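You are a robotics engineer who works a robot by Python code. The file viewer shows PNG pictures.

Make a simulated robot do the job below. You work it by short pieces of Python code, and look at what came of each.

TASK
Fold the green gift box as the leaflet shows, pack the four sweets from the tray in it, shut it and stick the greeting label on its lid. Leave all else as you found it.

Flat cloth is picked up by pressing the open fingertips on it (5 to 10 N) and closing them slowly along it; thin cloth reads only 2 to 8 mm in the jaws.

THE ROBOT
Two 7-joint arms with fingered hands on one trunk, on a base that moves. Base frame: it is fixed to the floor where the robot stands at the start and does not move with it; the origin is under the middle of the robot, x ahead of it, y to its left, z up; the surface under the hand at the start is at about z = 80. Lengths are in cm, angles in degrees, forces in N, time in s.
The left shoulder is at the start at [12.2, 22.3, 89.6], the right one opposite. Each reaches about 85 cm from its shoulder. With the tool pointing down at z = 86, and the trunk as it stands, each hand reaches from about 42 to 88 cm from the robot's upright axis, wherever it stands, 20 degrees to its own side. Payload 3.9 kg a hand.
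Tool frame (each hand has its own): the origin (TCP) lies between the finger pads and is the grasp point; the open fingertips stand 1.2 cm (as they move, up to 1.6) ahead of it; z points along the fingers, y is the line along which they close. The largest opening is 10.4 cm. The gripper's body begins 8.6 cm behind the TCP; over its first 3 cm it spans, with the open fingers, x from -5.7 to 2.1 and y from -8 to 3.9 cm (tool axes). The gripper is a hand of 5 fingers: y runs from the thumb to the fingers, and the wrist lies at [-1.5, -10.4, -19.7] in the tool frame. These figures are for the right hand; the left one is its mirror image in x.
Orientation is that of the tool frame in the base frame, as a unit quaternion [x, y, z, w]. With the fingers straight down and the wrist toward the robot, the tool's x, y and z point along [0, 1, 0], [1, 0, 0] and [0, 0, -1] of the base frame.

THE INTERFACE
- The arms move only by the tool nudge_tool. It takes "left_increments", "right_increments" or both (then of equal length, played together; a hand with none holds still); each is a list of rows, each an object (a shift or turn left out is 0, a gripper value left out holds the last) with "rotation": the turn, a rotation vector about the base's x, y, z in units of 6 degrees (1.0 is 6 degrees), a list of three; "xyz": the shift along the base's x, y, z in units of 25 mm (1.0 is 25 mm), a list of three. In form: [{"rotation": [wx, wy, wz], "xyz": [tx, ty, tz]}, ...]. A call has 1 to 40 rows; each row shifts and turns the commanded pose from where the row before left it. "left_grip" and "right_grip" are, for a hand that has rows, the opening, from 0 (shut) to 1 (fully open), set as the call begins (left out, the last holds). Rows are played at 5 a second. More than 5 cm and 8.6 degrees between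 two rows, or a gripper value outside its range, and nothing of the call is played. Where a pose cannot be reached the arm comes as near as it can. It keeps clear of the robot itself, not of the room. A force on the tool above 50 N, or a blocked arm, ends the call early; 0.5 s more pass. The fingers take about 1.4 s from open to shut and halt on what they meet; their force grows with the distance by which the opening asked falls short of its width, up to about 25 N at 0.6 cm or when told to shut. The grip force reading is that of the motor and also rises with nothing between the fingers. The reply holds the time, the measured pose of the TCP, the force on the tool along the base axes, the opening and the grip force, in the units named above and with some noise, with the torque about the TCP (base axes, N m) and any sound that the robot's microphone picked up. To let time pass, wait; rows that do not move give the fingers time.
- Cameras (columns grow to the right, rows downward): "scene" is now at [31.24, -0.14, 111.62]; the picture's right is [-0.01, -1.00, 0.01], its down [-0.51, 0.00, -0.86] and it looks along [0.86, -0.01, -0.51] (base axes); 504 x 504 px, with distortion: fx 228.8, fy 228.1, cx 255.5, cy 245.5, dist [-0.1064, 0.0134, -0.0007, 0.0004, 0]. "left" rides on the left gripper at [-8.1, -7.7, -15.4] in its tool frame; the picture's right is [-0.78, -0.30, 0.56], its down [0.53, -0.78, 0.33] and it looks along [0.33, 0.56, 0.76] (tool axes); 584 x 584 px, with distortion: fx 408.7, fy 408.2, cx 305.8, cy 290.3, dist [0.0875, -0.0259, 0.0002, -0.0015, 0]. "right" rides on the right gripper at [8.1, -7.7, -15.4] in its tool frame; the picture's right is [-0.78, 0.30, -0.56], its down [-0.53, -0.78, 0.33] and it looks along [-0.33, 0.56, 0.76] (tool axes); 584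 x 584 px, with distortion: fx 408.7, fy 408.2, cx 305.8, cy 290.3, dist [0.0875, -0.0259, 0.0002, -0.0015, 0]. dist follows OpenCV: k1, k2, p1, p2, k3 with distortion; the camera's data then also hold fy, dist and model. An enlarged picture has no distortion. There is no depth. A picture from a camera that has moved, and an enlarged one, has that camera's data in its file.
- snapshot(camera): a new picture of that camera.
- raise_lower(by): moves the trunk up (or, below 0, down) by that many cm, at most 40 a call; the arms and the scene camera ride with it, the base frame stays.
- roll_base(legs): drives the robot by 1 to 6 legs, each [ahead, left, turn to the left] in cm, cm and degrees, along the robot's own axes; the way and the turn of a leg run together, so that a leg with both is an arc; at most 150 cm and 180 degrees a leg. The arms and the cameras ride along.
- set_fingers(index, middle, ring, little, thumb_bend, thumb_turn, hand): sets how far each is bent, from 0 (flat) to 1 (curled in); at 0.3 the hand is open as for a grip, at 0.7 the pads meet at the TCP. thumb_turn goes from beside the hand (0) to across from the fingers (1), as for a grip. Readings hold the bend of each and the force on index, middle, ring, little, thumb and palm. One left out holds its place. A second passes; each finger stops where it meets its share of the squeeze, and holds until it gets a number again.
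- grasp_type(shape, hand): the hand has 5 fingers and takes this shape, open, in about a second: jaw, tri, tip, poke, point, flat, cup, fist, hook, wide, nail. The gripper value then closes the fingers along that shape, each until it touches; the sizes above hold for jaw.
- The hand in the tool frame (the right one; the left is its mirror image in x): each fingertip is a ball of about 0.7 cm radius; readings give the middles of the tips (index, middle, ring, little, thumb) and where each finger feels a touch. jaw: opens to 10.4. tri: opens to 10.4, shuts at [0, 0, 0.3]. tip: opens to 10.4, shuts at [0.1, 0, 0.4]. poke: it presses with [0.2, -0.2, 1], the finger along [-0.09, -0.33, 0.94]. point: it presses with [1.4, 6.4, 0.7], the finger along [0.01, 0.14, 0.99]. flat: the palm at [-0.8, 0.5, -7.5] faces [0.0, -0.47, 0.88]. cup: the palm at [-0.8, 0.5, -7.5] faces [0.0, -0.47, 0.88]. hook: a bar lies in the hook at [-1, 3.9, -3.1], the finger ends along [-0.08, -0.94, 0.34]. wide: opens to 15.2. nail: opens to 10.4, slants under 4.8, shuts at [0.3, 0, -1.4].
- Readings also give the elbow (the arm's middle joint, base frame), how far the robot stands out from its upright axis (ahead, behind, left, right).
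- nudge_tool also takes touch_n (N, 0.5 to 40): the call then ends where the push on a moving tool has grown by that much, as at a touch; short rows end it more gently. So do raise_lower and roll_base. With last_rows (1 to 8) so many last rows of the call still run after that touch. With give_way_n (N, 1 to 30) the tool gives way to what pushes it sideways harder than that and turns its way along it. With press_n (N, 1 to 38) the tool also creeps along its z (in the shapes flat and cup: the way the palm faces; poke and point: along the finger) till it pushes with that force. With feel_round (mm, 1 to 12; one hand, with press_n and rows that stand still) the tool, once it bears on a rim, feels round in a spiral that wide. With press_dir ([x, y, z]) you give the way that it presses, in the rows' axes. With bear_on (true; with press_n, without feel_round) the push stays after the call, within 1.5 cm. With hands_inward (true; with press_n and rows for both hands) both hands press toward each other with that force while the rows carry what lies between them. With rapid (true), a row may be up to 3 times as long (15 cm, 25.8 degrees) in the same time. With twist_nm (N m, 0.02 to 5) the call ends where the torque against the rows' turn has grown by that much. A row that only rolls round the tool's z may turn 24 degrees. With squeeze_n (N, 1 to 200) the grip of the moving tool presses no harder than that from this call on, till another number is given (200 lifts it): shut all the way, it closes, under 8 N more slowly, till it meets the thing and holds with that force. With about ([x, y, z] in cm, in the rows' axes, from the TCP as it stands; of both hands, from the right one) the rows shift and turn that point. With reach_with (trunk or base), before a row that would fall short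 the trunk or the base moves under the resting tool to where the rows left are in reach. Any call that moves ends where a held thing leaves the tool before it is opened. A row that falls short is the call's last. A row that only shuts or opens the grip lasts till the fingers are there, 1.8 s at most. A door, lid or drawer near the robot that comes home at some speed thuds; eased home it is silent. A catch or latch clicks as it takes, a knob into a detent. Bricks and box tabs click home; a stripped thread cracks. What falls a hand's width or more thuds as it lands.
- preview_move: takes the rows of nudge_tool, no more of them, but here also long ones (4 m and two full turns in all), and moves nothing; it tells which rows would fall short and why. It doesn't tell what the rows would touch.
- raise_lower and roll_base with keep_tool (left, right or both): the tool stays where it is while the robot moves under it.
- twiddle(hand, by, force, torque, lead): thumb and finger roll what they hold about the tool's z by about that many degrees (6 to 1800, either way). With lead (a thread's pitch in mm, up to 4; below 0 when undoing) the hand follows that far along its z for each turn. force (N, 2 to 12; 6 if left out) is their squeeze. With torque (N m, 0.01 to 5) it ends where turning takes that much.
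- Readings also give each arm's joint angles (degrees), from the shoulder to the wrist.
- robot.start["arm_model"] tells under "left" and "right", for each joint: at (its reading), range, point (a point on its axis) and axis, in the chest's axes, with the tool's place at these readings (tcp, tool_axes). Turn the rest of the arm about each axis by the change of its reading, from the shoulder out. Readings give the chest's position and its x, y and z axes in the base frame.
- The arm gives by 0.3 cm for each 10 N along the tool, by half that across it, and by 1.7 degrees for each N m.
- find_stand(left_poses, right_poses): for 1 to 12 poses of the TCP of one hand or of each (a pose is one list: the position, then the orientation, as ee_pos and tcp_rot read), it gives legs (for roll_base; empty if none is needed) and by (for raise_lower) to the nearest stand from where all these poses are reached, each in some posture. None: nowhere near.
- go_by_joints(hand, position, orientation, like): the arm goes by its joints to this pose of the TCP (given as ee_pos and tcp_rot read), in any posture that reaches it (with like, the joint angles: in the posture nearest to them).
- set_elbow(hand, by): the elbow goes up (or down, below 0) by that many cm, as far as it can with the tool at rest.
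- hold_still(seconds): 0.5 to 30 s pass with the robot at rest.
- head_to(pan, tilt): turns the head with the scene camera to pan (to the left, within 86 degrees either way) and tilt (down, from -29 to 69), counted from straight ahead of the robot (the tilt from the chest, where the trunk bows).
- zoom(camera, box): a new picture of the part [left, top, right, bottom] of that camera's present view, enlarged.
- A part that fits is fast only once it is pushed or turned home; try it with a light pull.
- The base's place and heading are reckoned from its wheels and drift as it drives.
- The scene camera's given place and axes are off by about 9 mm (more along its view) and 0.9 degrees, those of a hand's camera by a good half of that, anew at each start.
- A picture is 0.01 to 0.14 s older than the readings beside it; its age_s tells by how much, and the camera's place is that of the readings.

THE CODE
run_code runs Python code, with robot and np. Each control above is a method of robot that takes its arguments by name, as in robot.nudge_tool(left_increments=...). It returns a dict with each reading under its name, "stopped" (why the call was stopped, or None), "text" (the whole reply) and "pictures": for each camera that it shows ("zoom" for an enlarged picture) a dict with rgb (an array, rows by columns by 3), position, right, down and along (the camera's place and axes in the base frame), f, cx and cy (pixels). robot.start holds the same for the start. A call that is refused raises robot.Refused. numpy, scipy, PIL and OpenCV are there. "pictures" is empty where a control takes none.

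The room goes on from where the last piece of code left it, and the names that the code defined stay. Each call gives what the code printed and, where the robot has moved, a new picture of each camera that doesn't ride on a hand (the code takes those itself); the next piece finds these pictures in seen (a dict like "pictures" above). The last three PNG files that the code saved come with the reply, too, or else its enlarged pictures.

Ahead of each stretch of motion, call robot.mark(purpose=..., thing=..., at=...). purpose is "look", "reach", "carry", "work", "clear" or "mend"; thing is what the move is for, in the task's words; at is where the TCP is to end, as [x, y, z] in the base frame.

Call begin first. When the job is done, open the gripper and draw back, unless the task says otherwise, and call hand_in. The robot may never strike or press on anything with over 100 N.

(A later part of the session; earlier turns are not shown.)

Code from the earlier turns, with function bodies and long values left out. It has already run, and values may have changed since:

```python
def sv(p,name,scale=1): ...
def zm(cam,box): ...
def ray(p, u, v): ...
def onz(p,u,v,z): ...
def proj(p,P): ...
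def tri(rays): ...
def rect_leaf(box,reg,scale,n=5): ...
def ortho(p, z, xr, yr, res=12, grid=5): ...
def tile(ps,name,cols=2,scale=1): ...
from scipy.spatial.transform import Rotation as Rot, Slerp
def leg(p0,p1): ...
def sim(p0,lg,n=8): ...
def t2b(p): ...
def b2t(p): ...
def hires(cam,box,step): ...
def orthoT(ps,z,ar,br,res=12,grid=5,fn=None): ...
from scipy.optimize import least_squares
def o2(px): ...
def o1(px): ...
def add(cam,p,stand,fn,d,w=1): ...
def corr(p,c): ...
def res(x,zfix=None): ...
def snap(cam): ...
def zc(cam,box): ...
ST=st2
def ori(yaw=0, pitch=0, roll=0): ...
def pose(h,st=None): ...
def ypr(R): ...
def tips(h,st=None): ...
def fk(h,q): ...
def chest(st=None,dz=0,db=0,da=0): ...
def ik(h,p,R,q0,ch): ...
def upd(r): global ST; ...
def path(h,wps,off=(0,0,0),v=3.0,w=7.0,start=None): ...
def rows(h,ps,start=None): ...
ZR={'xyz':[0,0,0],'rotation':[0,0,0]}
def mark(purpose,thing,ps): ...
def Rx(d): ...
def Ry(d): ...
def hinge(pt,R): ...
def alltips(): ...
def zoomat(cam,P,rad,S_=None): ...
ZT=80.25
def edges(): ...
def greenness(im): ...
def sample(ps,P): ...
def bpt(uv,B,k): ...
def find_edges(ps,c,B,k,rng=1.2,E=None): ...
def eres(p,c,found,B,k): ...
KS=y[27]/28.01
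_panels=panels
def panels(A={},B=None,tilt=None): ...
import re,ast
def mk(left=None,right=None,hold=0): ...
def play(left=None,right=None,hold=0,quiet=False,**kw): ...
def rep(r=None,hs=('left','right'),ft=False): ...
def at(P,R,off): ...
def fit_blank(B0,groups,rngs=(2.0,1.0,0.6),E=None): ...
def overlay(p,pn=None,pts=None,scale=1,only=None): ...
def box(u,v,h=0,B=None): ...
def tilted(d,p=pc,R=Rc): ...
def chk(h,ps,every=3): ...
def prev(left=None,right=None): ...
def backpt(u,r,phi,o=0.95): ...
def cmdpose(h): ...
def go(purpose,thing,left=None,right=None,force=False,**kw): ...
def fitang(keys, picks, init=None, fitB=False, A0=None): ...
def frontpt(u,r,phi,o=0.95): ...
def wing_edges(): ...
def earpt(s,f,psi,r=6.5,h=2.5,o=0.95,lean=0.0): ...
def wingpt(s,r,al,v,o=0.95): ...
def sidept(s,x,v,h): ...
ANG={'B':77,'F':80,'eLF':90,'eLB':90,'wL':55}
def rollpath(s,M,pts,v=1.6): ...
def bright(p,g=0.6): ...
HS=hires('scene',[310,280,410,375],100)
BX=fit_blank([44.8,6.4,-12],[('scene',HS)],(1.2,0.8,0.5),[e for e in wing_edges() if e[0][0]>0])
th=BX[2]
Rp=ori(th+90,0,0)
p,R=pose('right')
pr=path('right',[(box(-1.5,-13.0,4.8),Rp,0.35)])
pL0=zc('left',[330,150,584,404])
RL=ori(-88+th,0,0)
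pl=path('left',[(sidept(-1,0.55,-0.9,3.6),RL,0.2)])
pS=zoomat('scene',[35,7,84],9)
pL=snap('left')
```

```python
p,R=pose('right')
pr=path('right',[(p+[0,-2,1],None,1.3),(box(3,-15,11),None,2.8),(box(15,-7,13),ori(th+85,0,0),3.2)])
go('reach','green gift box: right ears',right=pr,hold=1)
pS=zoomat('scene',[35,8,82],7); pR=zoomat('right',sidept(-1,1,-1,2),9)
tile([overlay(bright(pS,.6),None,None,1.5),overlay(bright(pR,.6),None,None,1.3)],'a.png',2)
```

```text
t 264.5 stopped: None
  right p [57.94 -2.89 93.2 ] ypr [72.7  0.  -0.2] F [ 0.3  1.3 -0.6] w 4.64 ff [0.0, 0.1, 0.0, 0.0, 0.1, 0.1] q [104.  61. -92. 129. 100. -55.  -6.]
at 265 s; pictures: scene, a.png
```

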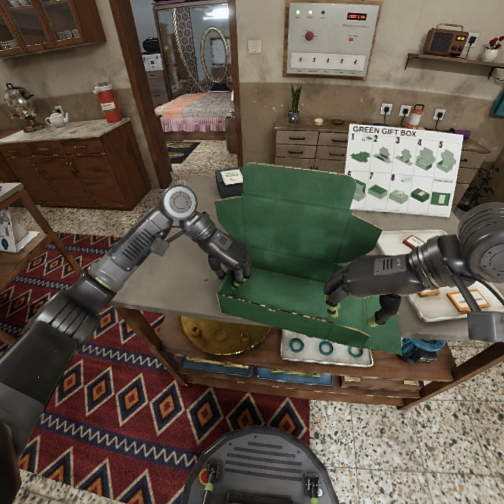

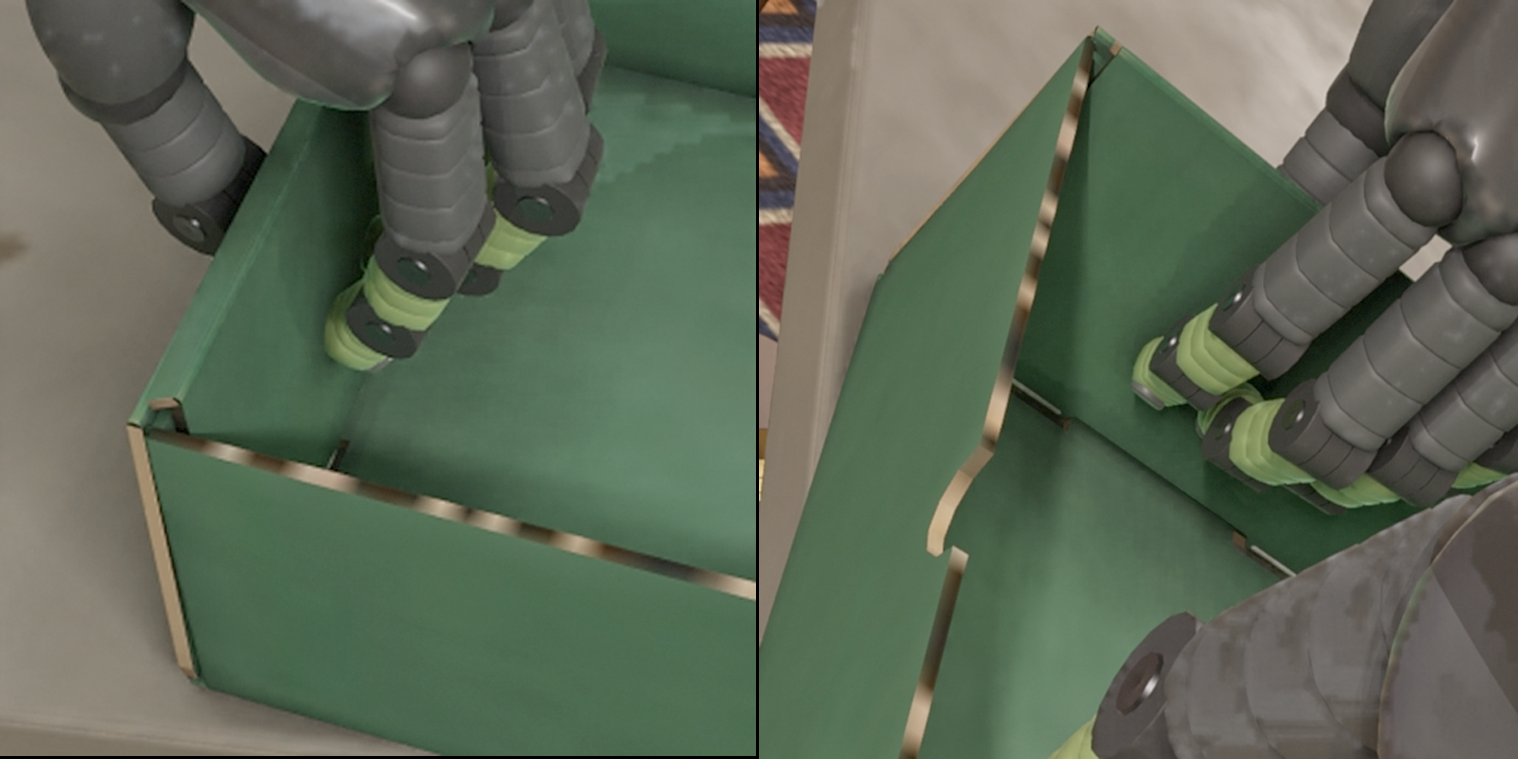

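```python
def upd(r):
    global ST
    ST=r
    for l in r['text'].split('\n'):
        if re.search('sound|click|thud|heard|crack',l): print('   SOUND>>',l)
    return r
upd(robot.set_fingers(hand='right',index=0.0,middle=0.95,ring=0.95,little=0.95,thumb_bend=0.8,thumb_turn=0.6))
HS=hires('scene',[310,280,410,375],100); HL=hires('left',[130,0,400,270],270)
BX=fit_blank([45,7.8,-13],[('scene',HS),('left',HL)],(1.0,0.7,0.5),[e for e in wing_edges() if e[0][0]>0]); th=BX[2]
ANG={'B':89,'F':89,'eLF':90,'eLB':90,'wL':90,'iL':180}
XR=np.array([1.17,9.61,-2.59]); Re=ori(88+th,-14,0)
pr=path('right',[(box(14,-12.5,11),ori(88+th,-8,0),2.2),(earpt(1,-1,-18,r=6,h=2.6),Re,1.6)],off=XR)
go('reach','green gift box: right ears',right=pr,hold=1); rep(hs=['right'],ft=True)
pS=zoomat('scene',[52,6,86],24); pR=snap('right')
tile([overlay(pS,panels(ANG),alltips(),1.4),overlay(pR,panels(ANG),alltips(),1.2)],'a.png',2)
```

```text
numpy/_core/fromnumeric.py:3860: RuntimeWarning: Mean of empty slice.
  return _methods._mean(a, axis=axis, dtype=dtype,
numpy/_core/_methods.py:144: RuntimeWarning: invalid value encountered in scalar divide
  ret = ret.dtype.type(ret / rcount)
fit [46.91 15.   -8.01] [0, 0] nan
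t 268.8 stopped: None
  right p [72.74  1.27 82.65] ypr [ 79.5 -14.1  -0.2] F [-0.3  0.6  0.3] w 7.64 ff [0.0, 0.0, 0.0, 0.1, 0.0, 0.0] q [ 95.  68. -98. 112. 101. -63. -40.]
t 268.8 stopped: None
  right p [72.74  1.27 82.65] ypr [ 79.5 -14.1  -0.2] F [-0.3  0.6  0.3] w 7.64 ff [0.0, 0.0, 0.0, 0.1, 0.0, 0.0] q [ 95.  68. -98. 112. 101. -63. -40.]
   tips [[62.43, 1.96, 82.83], [72.84, 2.12, 87.74], [73.27, 3.58, 88.22], [73.2, 4.71, 88.76], [70.38, -2.49, 83.75]] [0.0, 0.95, 0.95, 0.95, 0.86, 0.67]
at 269 s; pictures: scene, a.png
```

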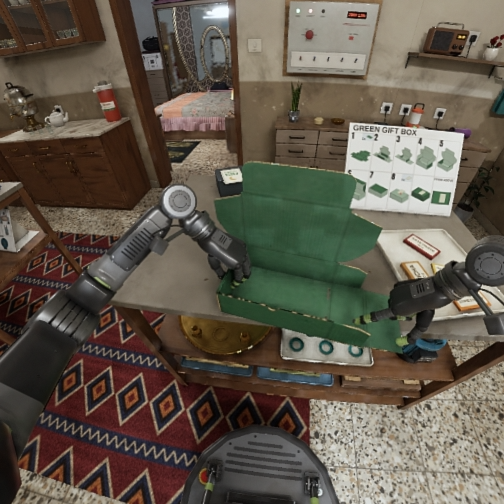

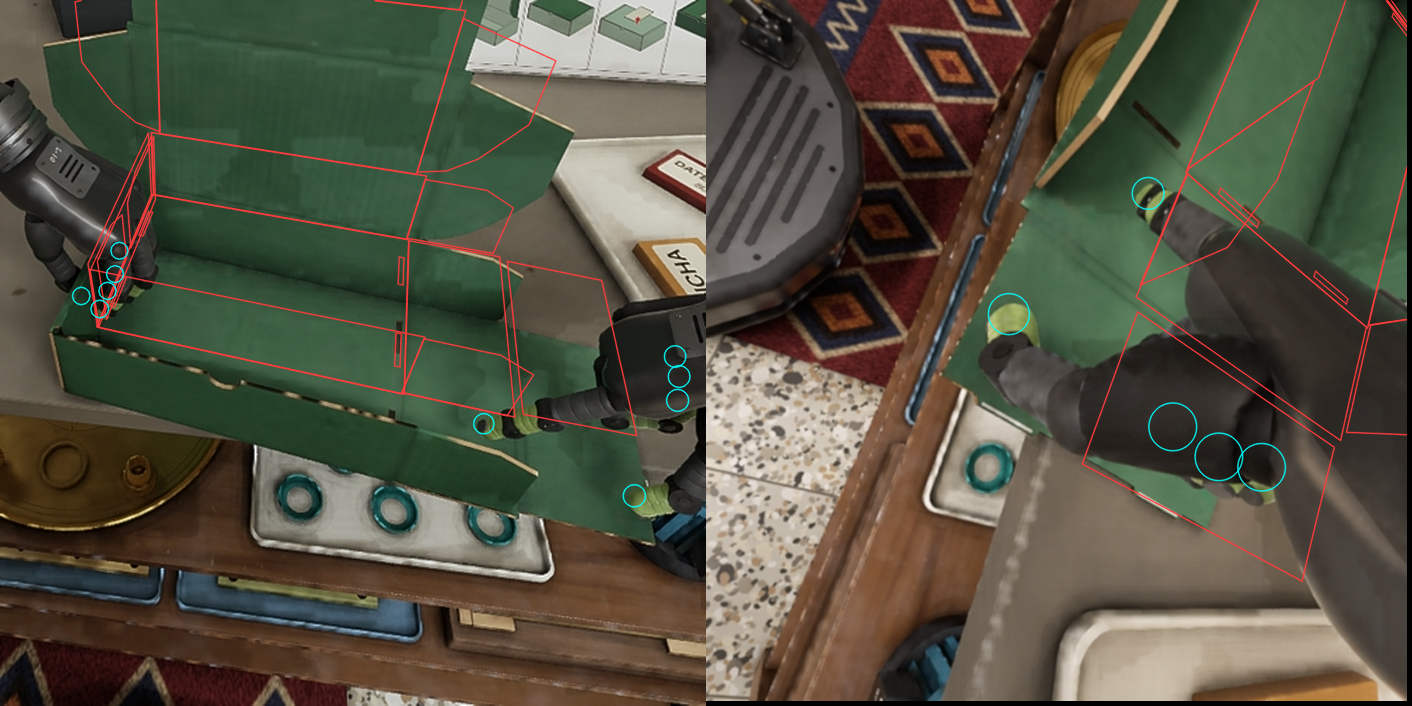

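```python
BX=np.array([45,7.8,-13.])
def fitang(keys,picks,init=None,fitB=False,A0=None):
    global BX
    A0=dict(ANG if A0 is None else A0)
    def mkA(x):
        A=dict(A0); A.update(dict(zip(keys,[float(v) for v in x]))); return A
    def f(x):
        pn=panels(mkA(x),x[len(keys):] if fitB else None); o=[]
        for p,sc,xo,yo,n,i,px in picks:
            o+=list((proj(p,t2b(pn[n][i]))+0.5)*sc-0.5+[xo,yo]-np.array(px))
        return np.array(o)
    x0=list(init or [A0.get(k,0) for k in keys])+(list(BX) if fitB else [])
    s=least_squares(f,x0,loss='soft_l1',f_scale=3); print({k:round(float(v),1) for k,v in zip(keys,s.x)},s.x[len(keys):],'res',np.round(np.linalg.norm(s.fun.reshape(-1,2),axis=1)))
    if fitB: BX=s.x[len(keys):].copy()
    return mkA(s.x)
ANG=fitang(['B','lid','F'],[(pS,1.4,0,0,'F',3,(55,336)),(pS,1.4,0,0,'F',0,(68,386)),(pS,1.4,0,0,'eRF',2,(537,472)),(pS,1.4,0,0,'eRF',1,(515,510)),(pS,1.4,0,0,'eRB',2,(522,277)),(pS,1.4,0,0,'eRB',1,(503,321)),(pS,1.4,0,0,'dR',4,(573,131)),(pS,1.4,0,0,'dL',4,(45,45)),(pS,1.4,0,0,'iR',1,(654,543)),(pR,1.2,706,0,'iR',1,(944,376)),(pR,1.2,706,0,'iR',2,(1211,528)),(pR,1.2,706,0,'eRF',2,(1042,186))],[89,0,89],fitB=True); th=BX[2]
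def tobox(P):
    t=np.radians(BX[2]); d=np.asarray(P)-[BX[0],BX[1],ZT]
    return np.stack([d[...,0]*np.cos(t)+d[...,1]*np.sin(t),-d[...,0]*np.sin(t)+d[...,1]*np.cos(t),d[...,2]],-1)
print(tobox(tips('right')),tobox(tips('left')))
```

```text
{'B': 96.1, 'lid': -6.9, 'F': 87.6} [45.96  8.71 -9.78] res [ 1.  3.  2.  6.  1.  6.  2.  2.  7. 10.  9. 82.]
[[17.38 -3.85  2.58]
 [27.62 -1.92  7.49]
 [27.78 -0.41  7.97]
 [27.53  0.69  8.51]
 [25.97 -6.88  3.5 ]] [[-11.45  -2.56   3.25]
 [-11.41  -0.89   3.5 ]
 [-11.37   0.77   3.68]
 [-11.47   2.31   4.84]
 [-13.29  -1.88   3.39]]
at 269 s; pictures: none, as the robot has not moved
```

```python
def panels(A={},B=None,tilt=None):
    B=BX if B is None else B
    o=_panels(A,B,None); c=np.array([B[0],B[1],ZT]); o={n:(P-c)*KS+c for n,P in o.items()}
    if 'rx' in A or 'ry' in A or 'dz' in A:
        Rz_=Rot.from_euler('z',B[2],degrees=True).as_matrix()
        M=Rz_@Rx(A.get('rx',0))@Ry(A.get('ry',0))@Rz_.T; o={n:(P-c)@M.T+c+[0,0,A.get('dz',0)] for n,P in o.items()}
    return o
pk=[(pS,1.4,0,0,'F',3,(55,336)),(pS,1.4,0,0,'F',0,(68,386)),(pS,1.4,0,0,'eRF',2,(537,472)),(pS,1.4,0,0,'eRF',1,(515,510)),(pS,1.4,0,0,'eRB',2,(522,277)),(pS,1.4,0,0,'eRB',1,(503,321)),(pS,1.4,0,0,'dR',4,(573,131)),(pS,1.4,0,0,'dL',4,(45,45)),(pS,1.4,0,0,'iR',1,(654,543)),(pR,1.2,706,0,'iR',1,(944,376)),(pR,1.2,706,0,'iR',2,(1211,528)),(pR,1.2,706,0,'wR',1,(1022,207))]
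A=fitang(['B','lid','F','rx','ry','dz'],pk,[89,0,89,0,0,0],fitB=True)
pS2=zoomat('scene',[48,8,88],28); pL=snap('left')
tile([overlay(pS2,panels(A),alltips(),1.4),overlay(pR,panels(A),alltips(),1.2),overlay(pL,panels(A),alltips(),1.2)],'a.png',3)
```

```text
{'B': 98.0, 'lid': -9.4, 'F': 86.8, 'rx': 0.4, 'ry': 0.0, 'dz': 0.0} [45.93  8.87 -9.86] res [2. 1. 1. 8. 1. 8. 2. 2. 9. 6. 6. 2.]
at 269 s; pictures: none, as the robot has not moved
```

View /workdir/runs/start0/a.png

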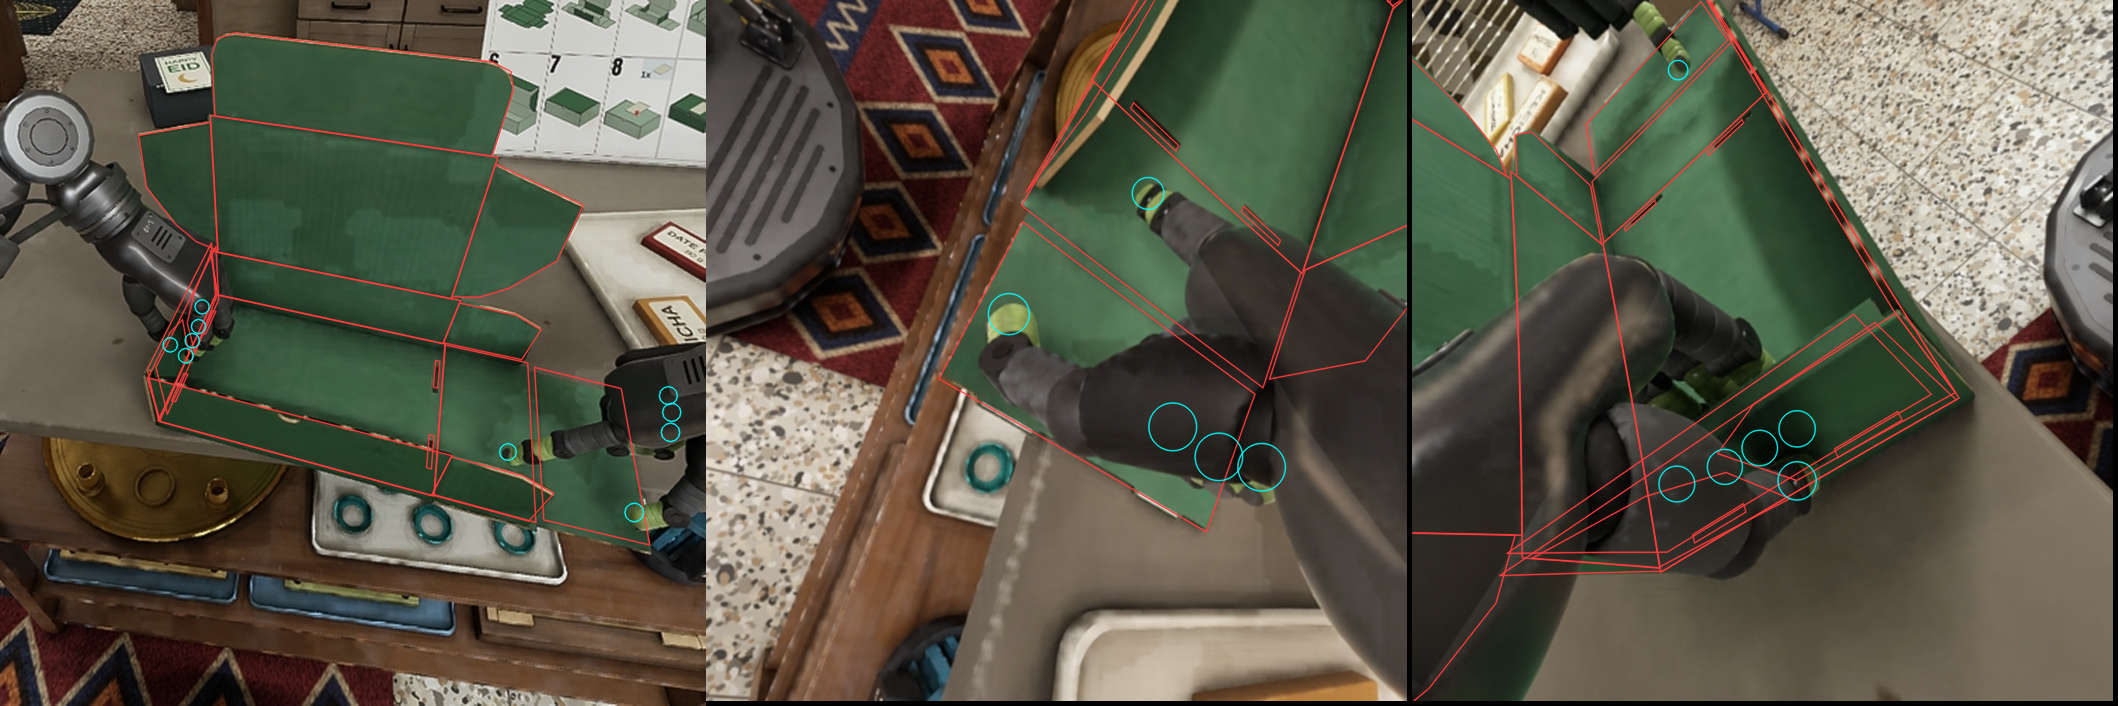

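```python
ANG={'B':90,'F':88,'eLF':90,'eLB':90,'wL':90,'iL':180}; th=BX[2]; Re=ori(88+th,-13,0)
wps=[(box(21.3,-5.5,4),Re,2.2),(box(21.3,-9.9,3.8),Re,2.2),(earpt(1,-1,-8,r=6,h=3.5),Re,1.8)]+[(earpt(1,-1,a,r=r,h=3.5,lean=0.15),Re,1.4) for a,r in [(0,5.9),(13,5.8),(26,5.7),(39,5.5),(52,5.4),(65,5.3),(78,5.2),(91,5.1),(104,5.1),(116,5.1),(125,5.1)]]
pr=path('right',wps,off=XR)
go('work','green gift box: right ears',right=pr,hold=3); rep(hs=['left'])
i1=overlay(zoomat('scene',[55,6,86],18),panels({**ANG,'eRF':125}),alltips(),1.3)
wps=[(box(16,-1.5,4.2),Re,2.2),(box(22,3,4.8),ori(85+th,-13,0),2.6),(box(22,10.2,4.8),ori(84+th,-13,0),2.6),(earpt(1,1,-10,r=6.1,h=4.5),ori(84+th,-12,0),2.0)]
pr=path('right',wps,off=XR)
go('reach','green gift box: right ears',right=pr,hold=1)
pn=panels({**ANG,'eRF':85}); tile([i1,overlay(zoomat('scene',[55,8,86],18),pn,alltips(),1.3),overlay(snap('right'),pn,alltips(),1.12)],'a.png',3)
```

```text
t 273.4 stopped: None
  right p [65.73  2.75 83.25] ypr [ 78.6 -12.5   0.2] F [22.3 -4.6  2.7] w 7.13 ff [9.7, 11.4, 22.4, 0.0, 0.0, 0.1] q [ 95.  58. -98. 110.  99. -60. -29.]
t 273.4 stopped: None
  left p [32.52  9.22 84.  ] ypr [-100.4   -0.8    0.2] F [-20.5   6.    5.2] w 0.78 ff [6.3, 0.1, 0.1, 0.0, 27.2, 0.0] q [ 59.  30. -42.  86.  87. -94. -58.]
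t 277.1 stopped: None
  right p [75.03 14.1  84.2 ] ypr [ 73.8 -12.7   0.2] F [-0.3 -0.8 -0.3] w 7.58 ff [0.0, 0.1, 0.0, 0.0, 0.0, 0.0] q [ 94.  52. -95.  78. 110. -68. -52.]
at 277 s; pictures: scene, a.png
```

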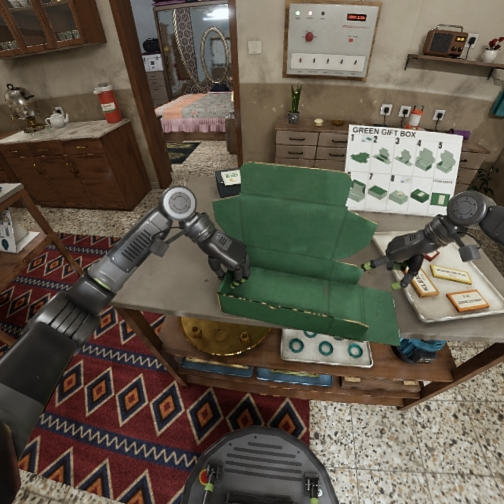

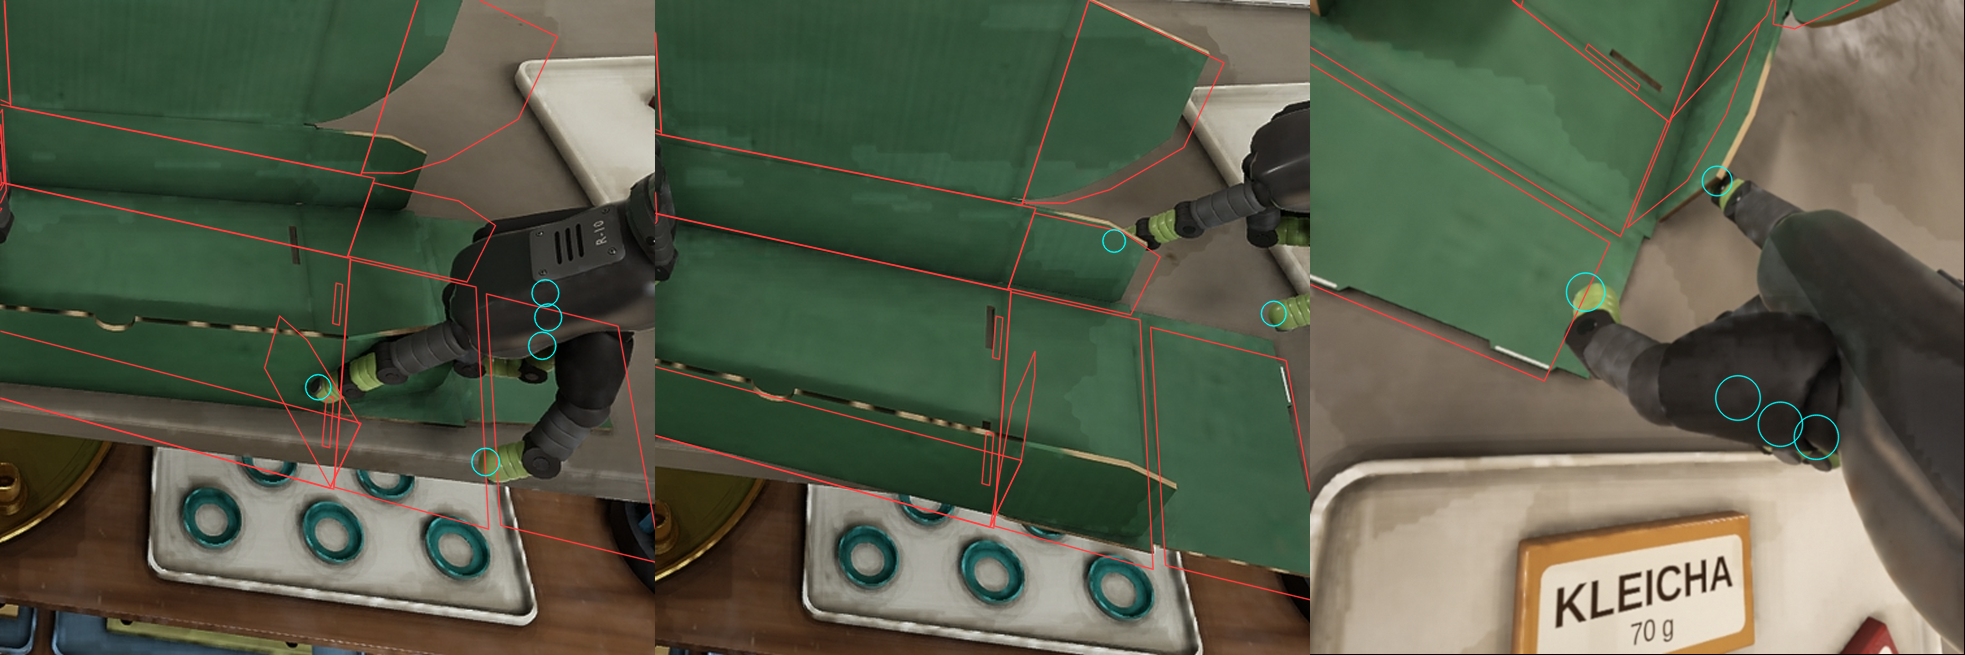

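```python
def safe_fit(B0,groups,E,rngs=(1.0,0.7,0.5),tol=(1.5,1.5,3)):
    B=fit_blank(B0,groups,rngs,E)
    if (np.abs(B-np.array(B0))>np.array(tol)).any() or not np.isfinite(B).all(): print('FIT REJECTED'); return np.array(B0,float)
    return B
HS=hires('scene',[310,270,410,365],100); HR=hires('right',[0,0,400,400],400)
BX=safe_fit([45.3,9.7,-7.3],[('scene',HS),('right',HR)],[e for e in wing_edges() if e[0][0]>0]); th=BX[2]
print(tobox(tips('left')),tobox(tips('right')))
pS=zoomat('scene',[48,8,88],28); tile([overlay(pS,panels(ANG),alltips(),1.4),overlay(snap('right'),panels(ANG),alltips(),1.2)],'a.png',2)
```

```text
fit [45.56  9.46 -8.26] [15, 10] 0.15
[[-11.41  -2.69   3.47]
 [-11.39  -1.35   3.49]
 [-11.37   0.43   3.86]
 [-11.19   1.9    4.95]
 [-13.21  -1.99   3.53]] [[18.2   9.07  4.39]
 [28.72  9.72  9.05]
 [29.04 11.19  9.49]
 [29.07 12.21 10.01]
 [26.34  4.97  5.12]]
at 277 s; pictures: a.png
```

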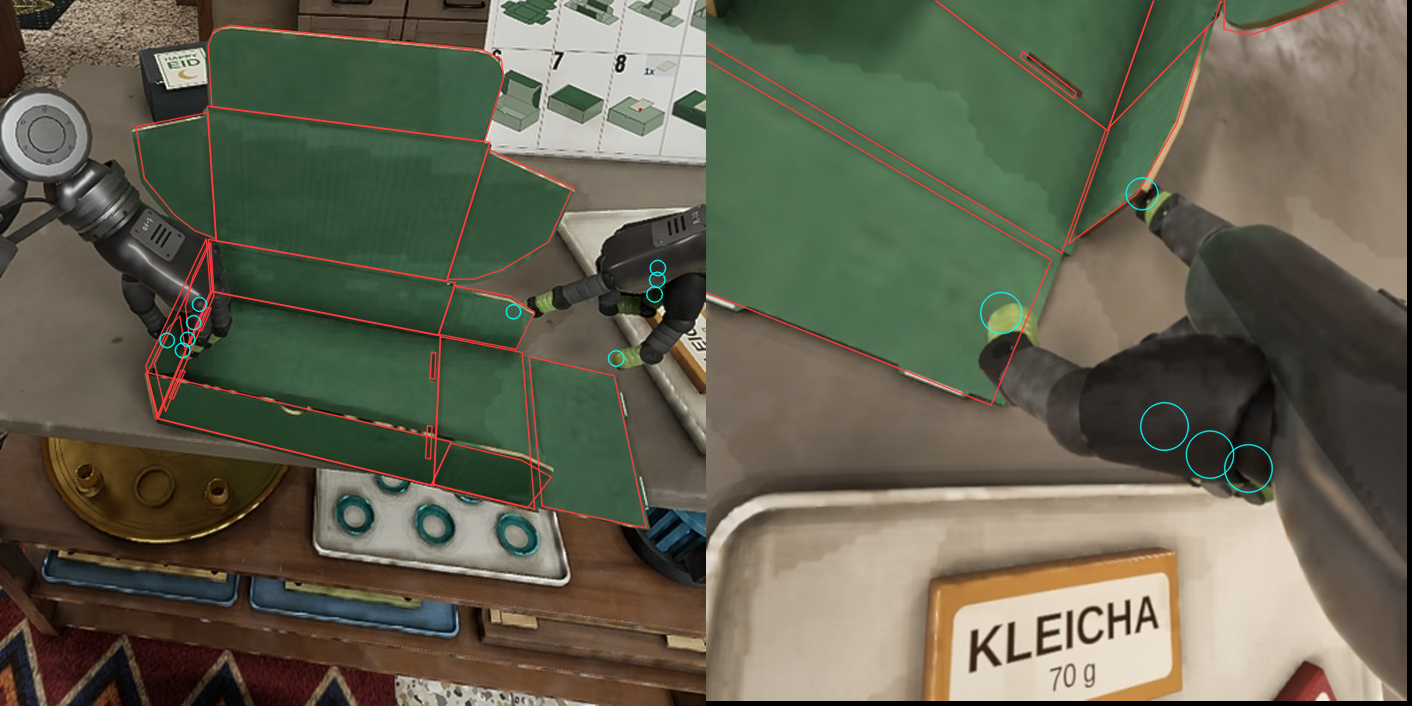

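```python
p,R=pose('left'); RLp=ori(-84+th,1.5,0); pinL=box(-3.8,-0.8,1.15)
pl=path('left',[(p+[0,0,0.2],None,0.1),(p+[0,0,6.6],None,2.0),(pinL+[0,0,8.7],RLp,2.6),(pinL+[0,0,1.2],RLp,2.4),(pinL,RLp,0.5)])
go('work','green gift box: hold the floor',pl,left_grip=0.45,squeeze_n=200,quiet=True)
upd(robot.nudge_tool(left_increments=[ZR]*6,press_n=20,bear_on=True)); rep(hs=['left'],ft=True)
pS=zoomat('scene',[44,9,85],22); pL=snap('left'); pS1=zoomat('scene',sidept(-1,0,0,3),10)
tile([overlay(pS,panels(ANG),alltips(),1.4),overlay(bright(pS1,.6),None,None,1.4)],'a.png',2)
```

```text
t 282.4 stopped: None
  left p [41.83  9.21 81.55] ypr [-92.5   0.8   0.1] F [ 0.3 -2.1 19.4] w 4.68 ff [0.1, 0.0, 0.0, 0.0, 20.2, 0.1] q [ 57.  22. -46.  87.  78. -84. -45.]
   tips [[44.91, 8.42, 81.18], [44.96, 10.27, 81.23], [45.03, 11.78, 81.68], [45.32, 13.34, 82.83], [38.51, 9.34, 81.17]] [0.52, 0.52, 0.52, 0.52, 0.53, 1.0]
at 282 s; pictures: scene, a.png
```

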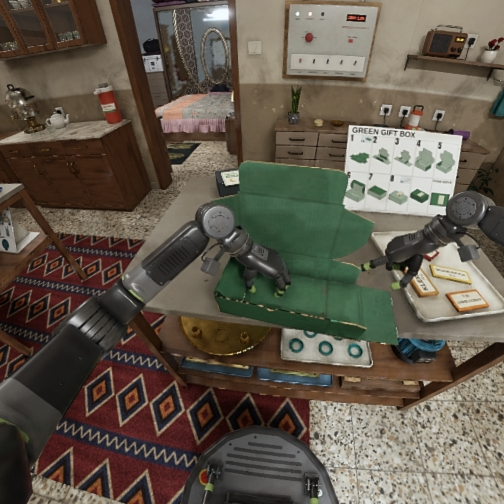

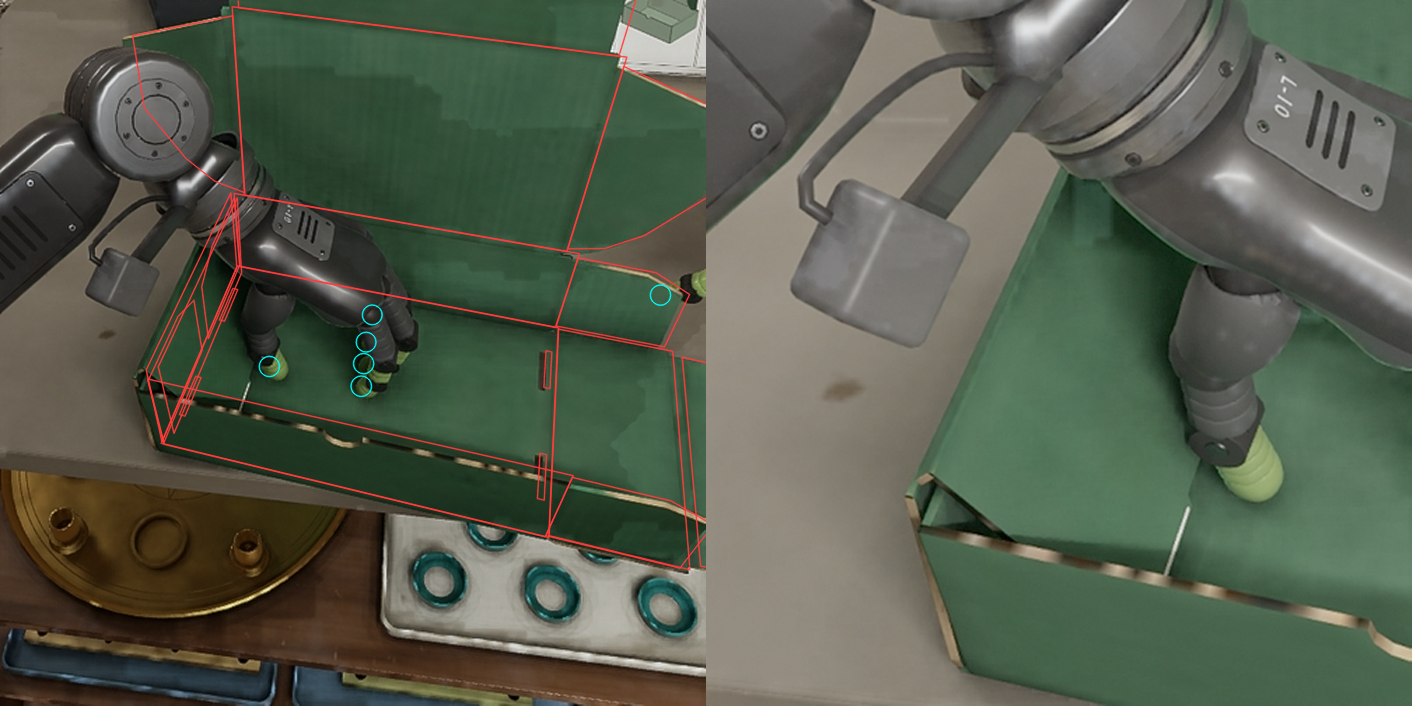

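```python
p,R=pose('left'); RL=ori(-90+th,0,0)
pl=path('left',[(p+[0.6,0,1.5],None,0.8),(p+[0.6,0,8.6],None,2.4),(sidept(-1,2.2,-0.9,10.0),RL,2.4),(sidept(-1,2.2,-0.9,2.6),RL,1.9)])
go('mend','green gift box: left side',pl,left_grip=0.63)
pl=path('left',[(sidept(-1,0.4,-0.9,2.5),RL,0.45)])
go('mend','green gift box: left side',pl,left_grip=0.0,squeeze_n=24,hold=6); print(tobox(tips('left')))
pS=zoomat('scene',[35,9,84],10); pL=snap('left')
tile([overlay(bright(pS,.65),None,None,1.4),overlay(bright(pL,.8),None,None,1.2)],'a.png',2)
```

```text
t 285.6 stopped: None
  left p [35.71  9.93 82.92] ypr [-98.    0.8  -0.3] F [ 0.2 -0.3  0.9] w 6.65 ff [0.0, 0.1, 0.1, 0.0, 0.3, 0.0] q [ 58.  27. -42.  84.  85. -91. -55.]
t 287.8 stopped: None
  left p [33.74 10.31 82.86] ypr [-98.5  -0.3   0. ] F [ 0.9 -0.3 -0.7] w 3.1 ff [21.6, 8.0, 1.4, 0.2, 19.3, 0.1] q [ 58.  28. -42.  84.  85. -92. -58.]
[[ -9.49  -1.43   2.34]
 [ -9.57   0.22   2.33]
 [ -9.2    1.99   2.62]
 [ -9.59   3.48   3.86]
 [-13.96  -0.88   2.49]]
at 288 s; pictures: scene, a.png
```

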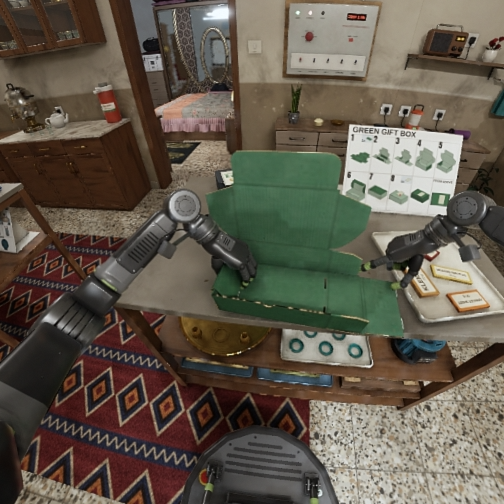

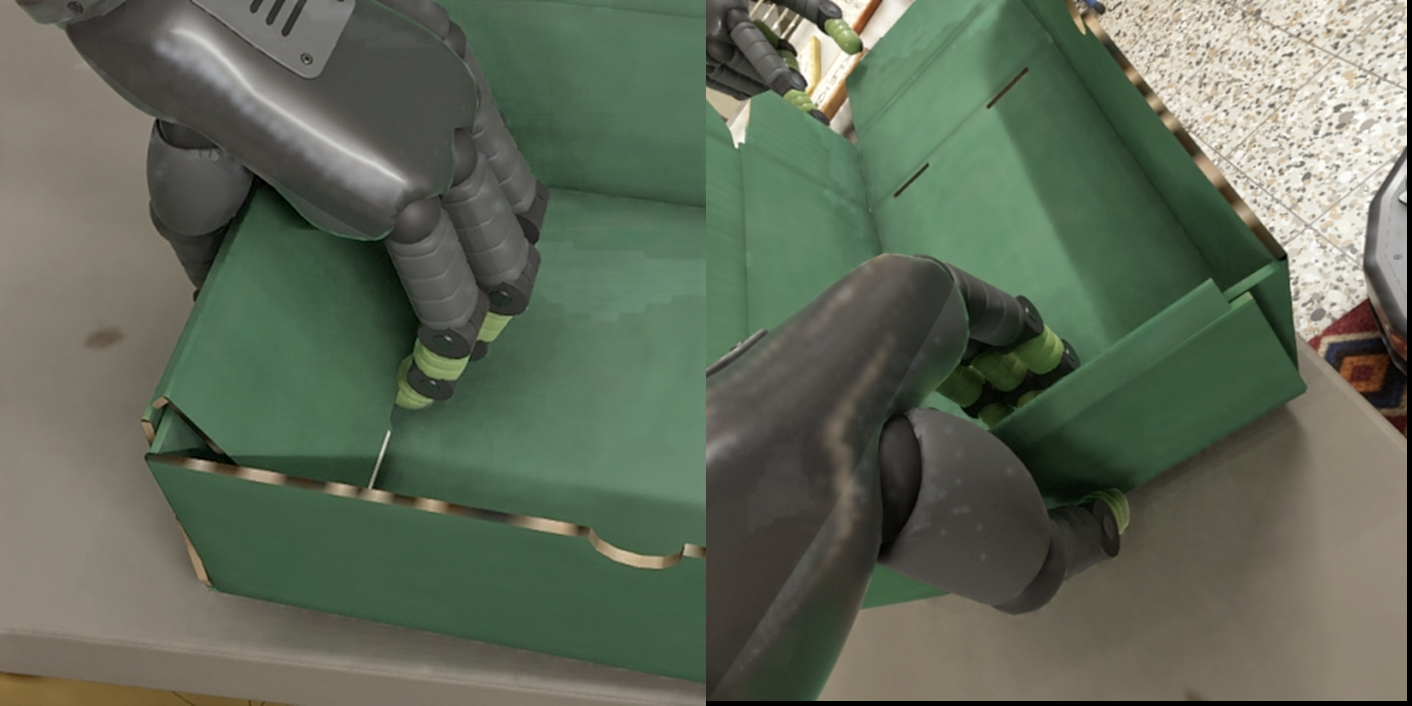

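```python
pS=zoomat('scene',[48,10,90],30); pR=snap('right'); pS3=zoomat('scene',[33,16,88],7)
tile([overlay(pS,None,None,1.6),overlay(pR,None,None,1.38),overlay(bright(pS3,.7),None,None,1.6),overlay(bright(zc('left',[0,380,300,584]),.7),None,None,1.38)],'a.png',2)
```

```text
at 288 s; pictures: a.png
```

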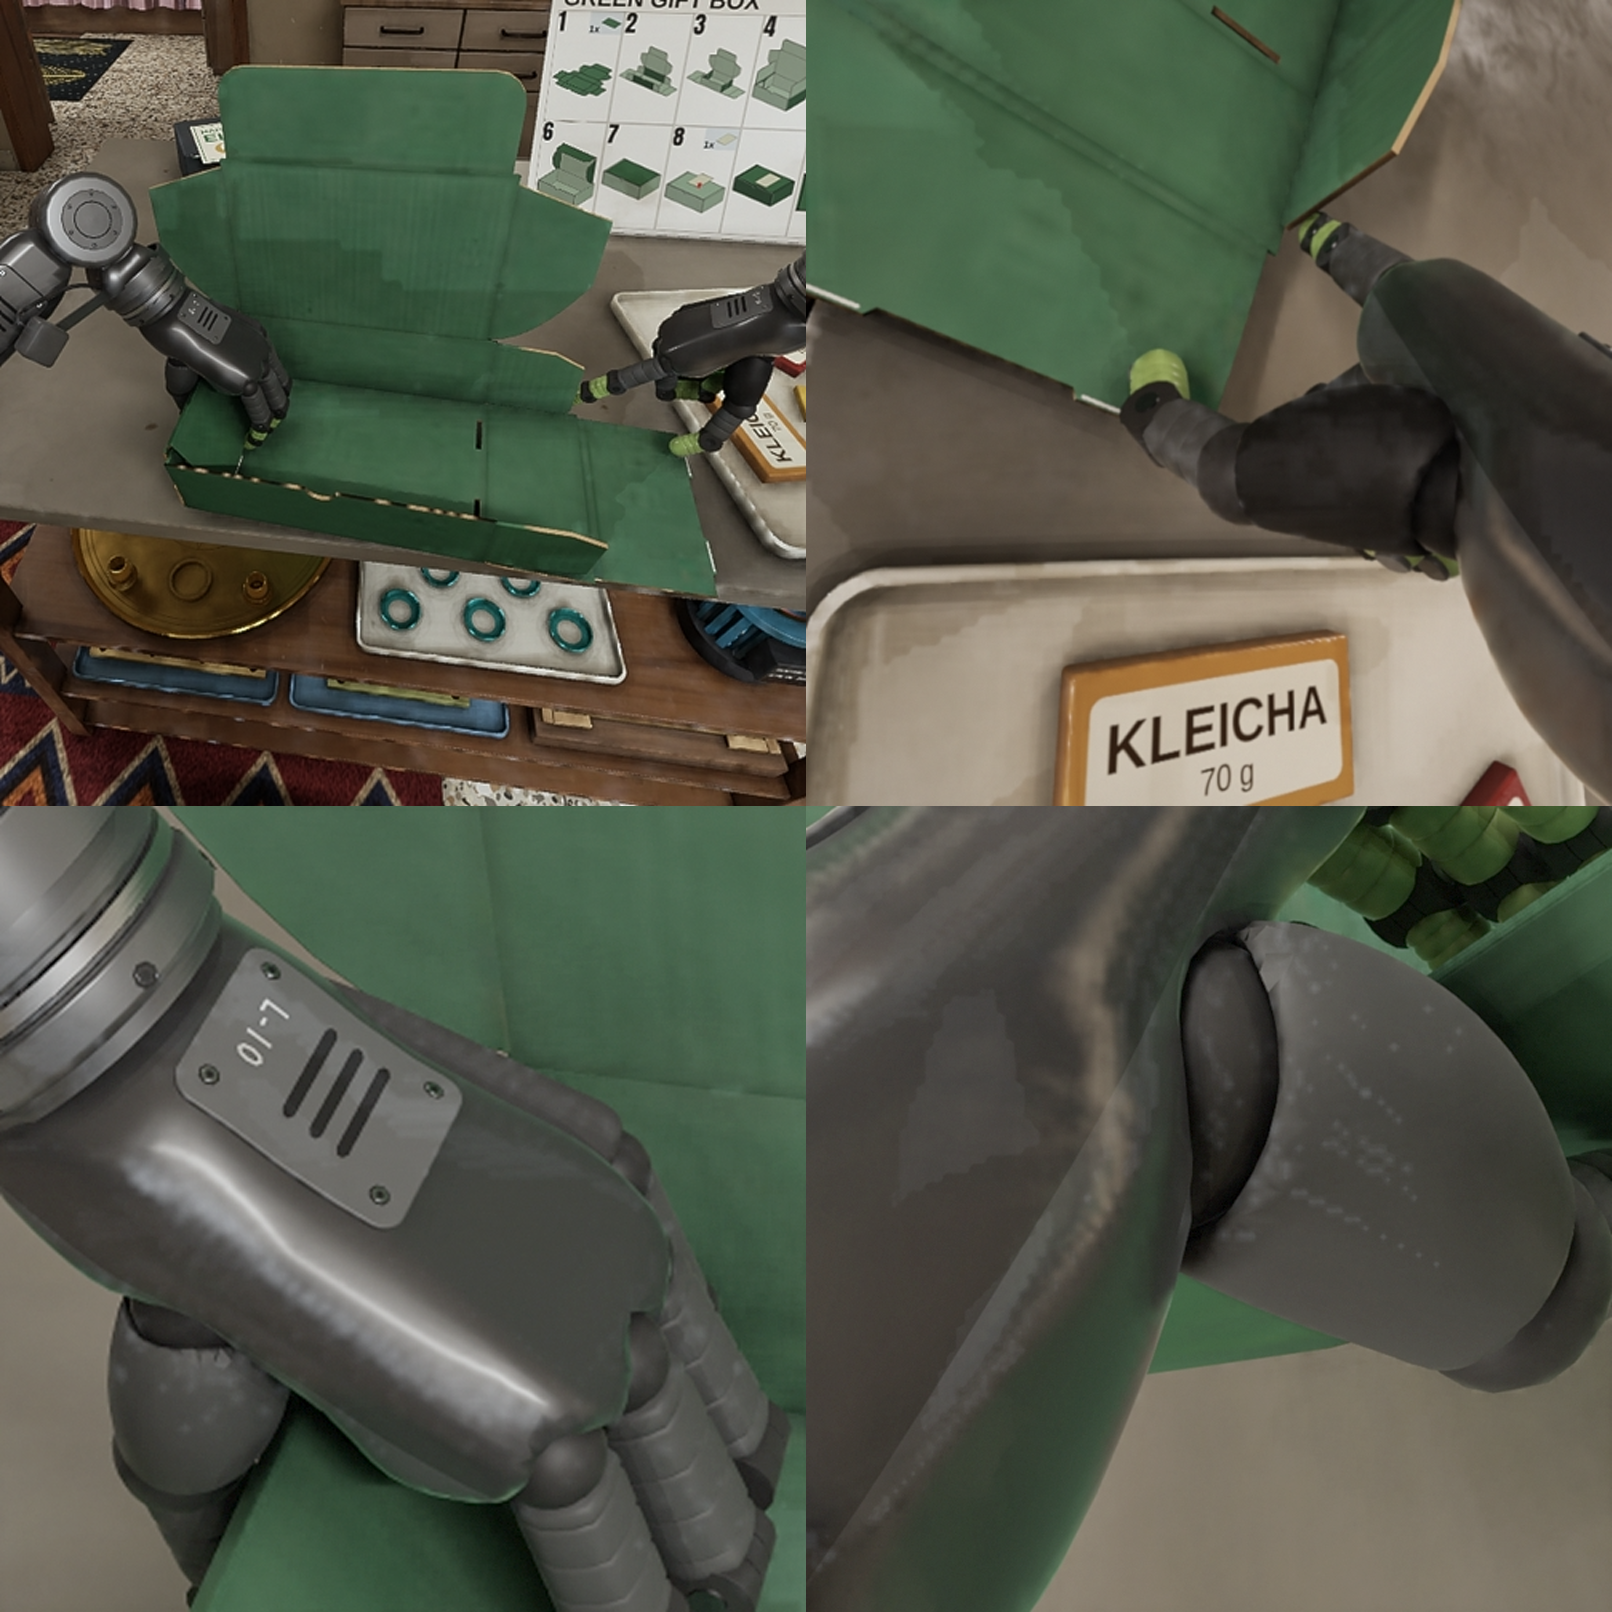

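```python
import inspect
rep(ft=True)
pS0=snap('scene'); pL=snap('left'); pR=snap('right')
pS=zoomat('scene',box(0,2,5),30)
tile([bright(pS) if False else pS,pL,pR,pS0],'a.png',cols=2,scale=1.3)
```

```text
t 287.8 stopped: None
  left p [33.74 10.31 82.86] ypr [-98.5  -0.3   0. ] F [ 0.9 -0.3 -0.7] w 3.1 ff [21.6, 8.0, 1.4, 0.2, 19.3, 0.1] q [ 58.  28. -42.  84.  85. -92. -58.]
   tips [[35.96, 9.41, 82.59], [36.11, 11.05, 82.58], [36.73, 12.75, 82.87], [36.56, 14.28, 84.11], [31.62, 10.59, 82.74]] [0.58, 0.59, 0.56, 0.61, 0.57, 1.0]
  right p [75.01 14.13 84.18] ypr [ 73.8 -12.7   0.2] F [-0.8  0.1  0. ] w 7.58 ff [0.0, 0.0, 0.0, 0.0, 0.1, 0.0] q [ 94.  52. -95.  78. 110. -68. -52.]
   tips [[64.85, 15.85, 84.62], [75.35, 14.98, 89.28], [75.88, 16.39, 89.72], [76.06, 17.4, 90.24], [72.32, 10.62, 85.35]] [0.0, 0.95, 0.95, 0.95, 0.86, 0.67]
at 288 s; pictures: a.png
```

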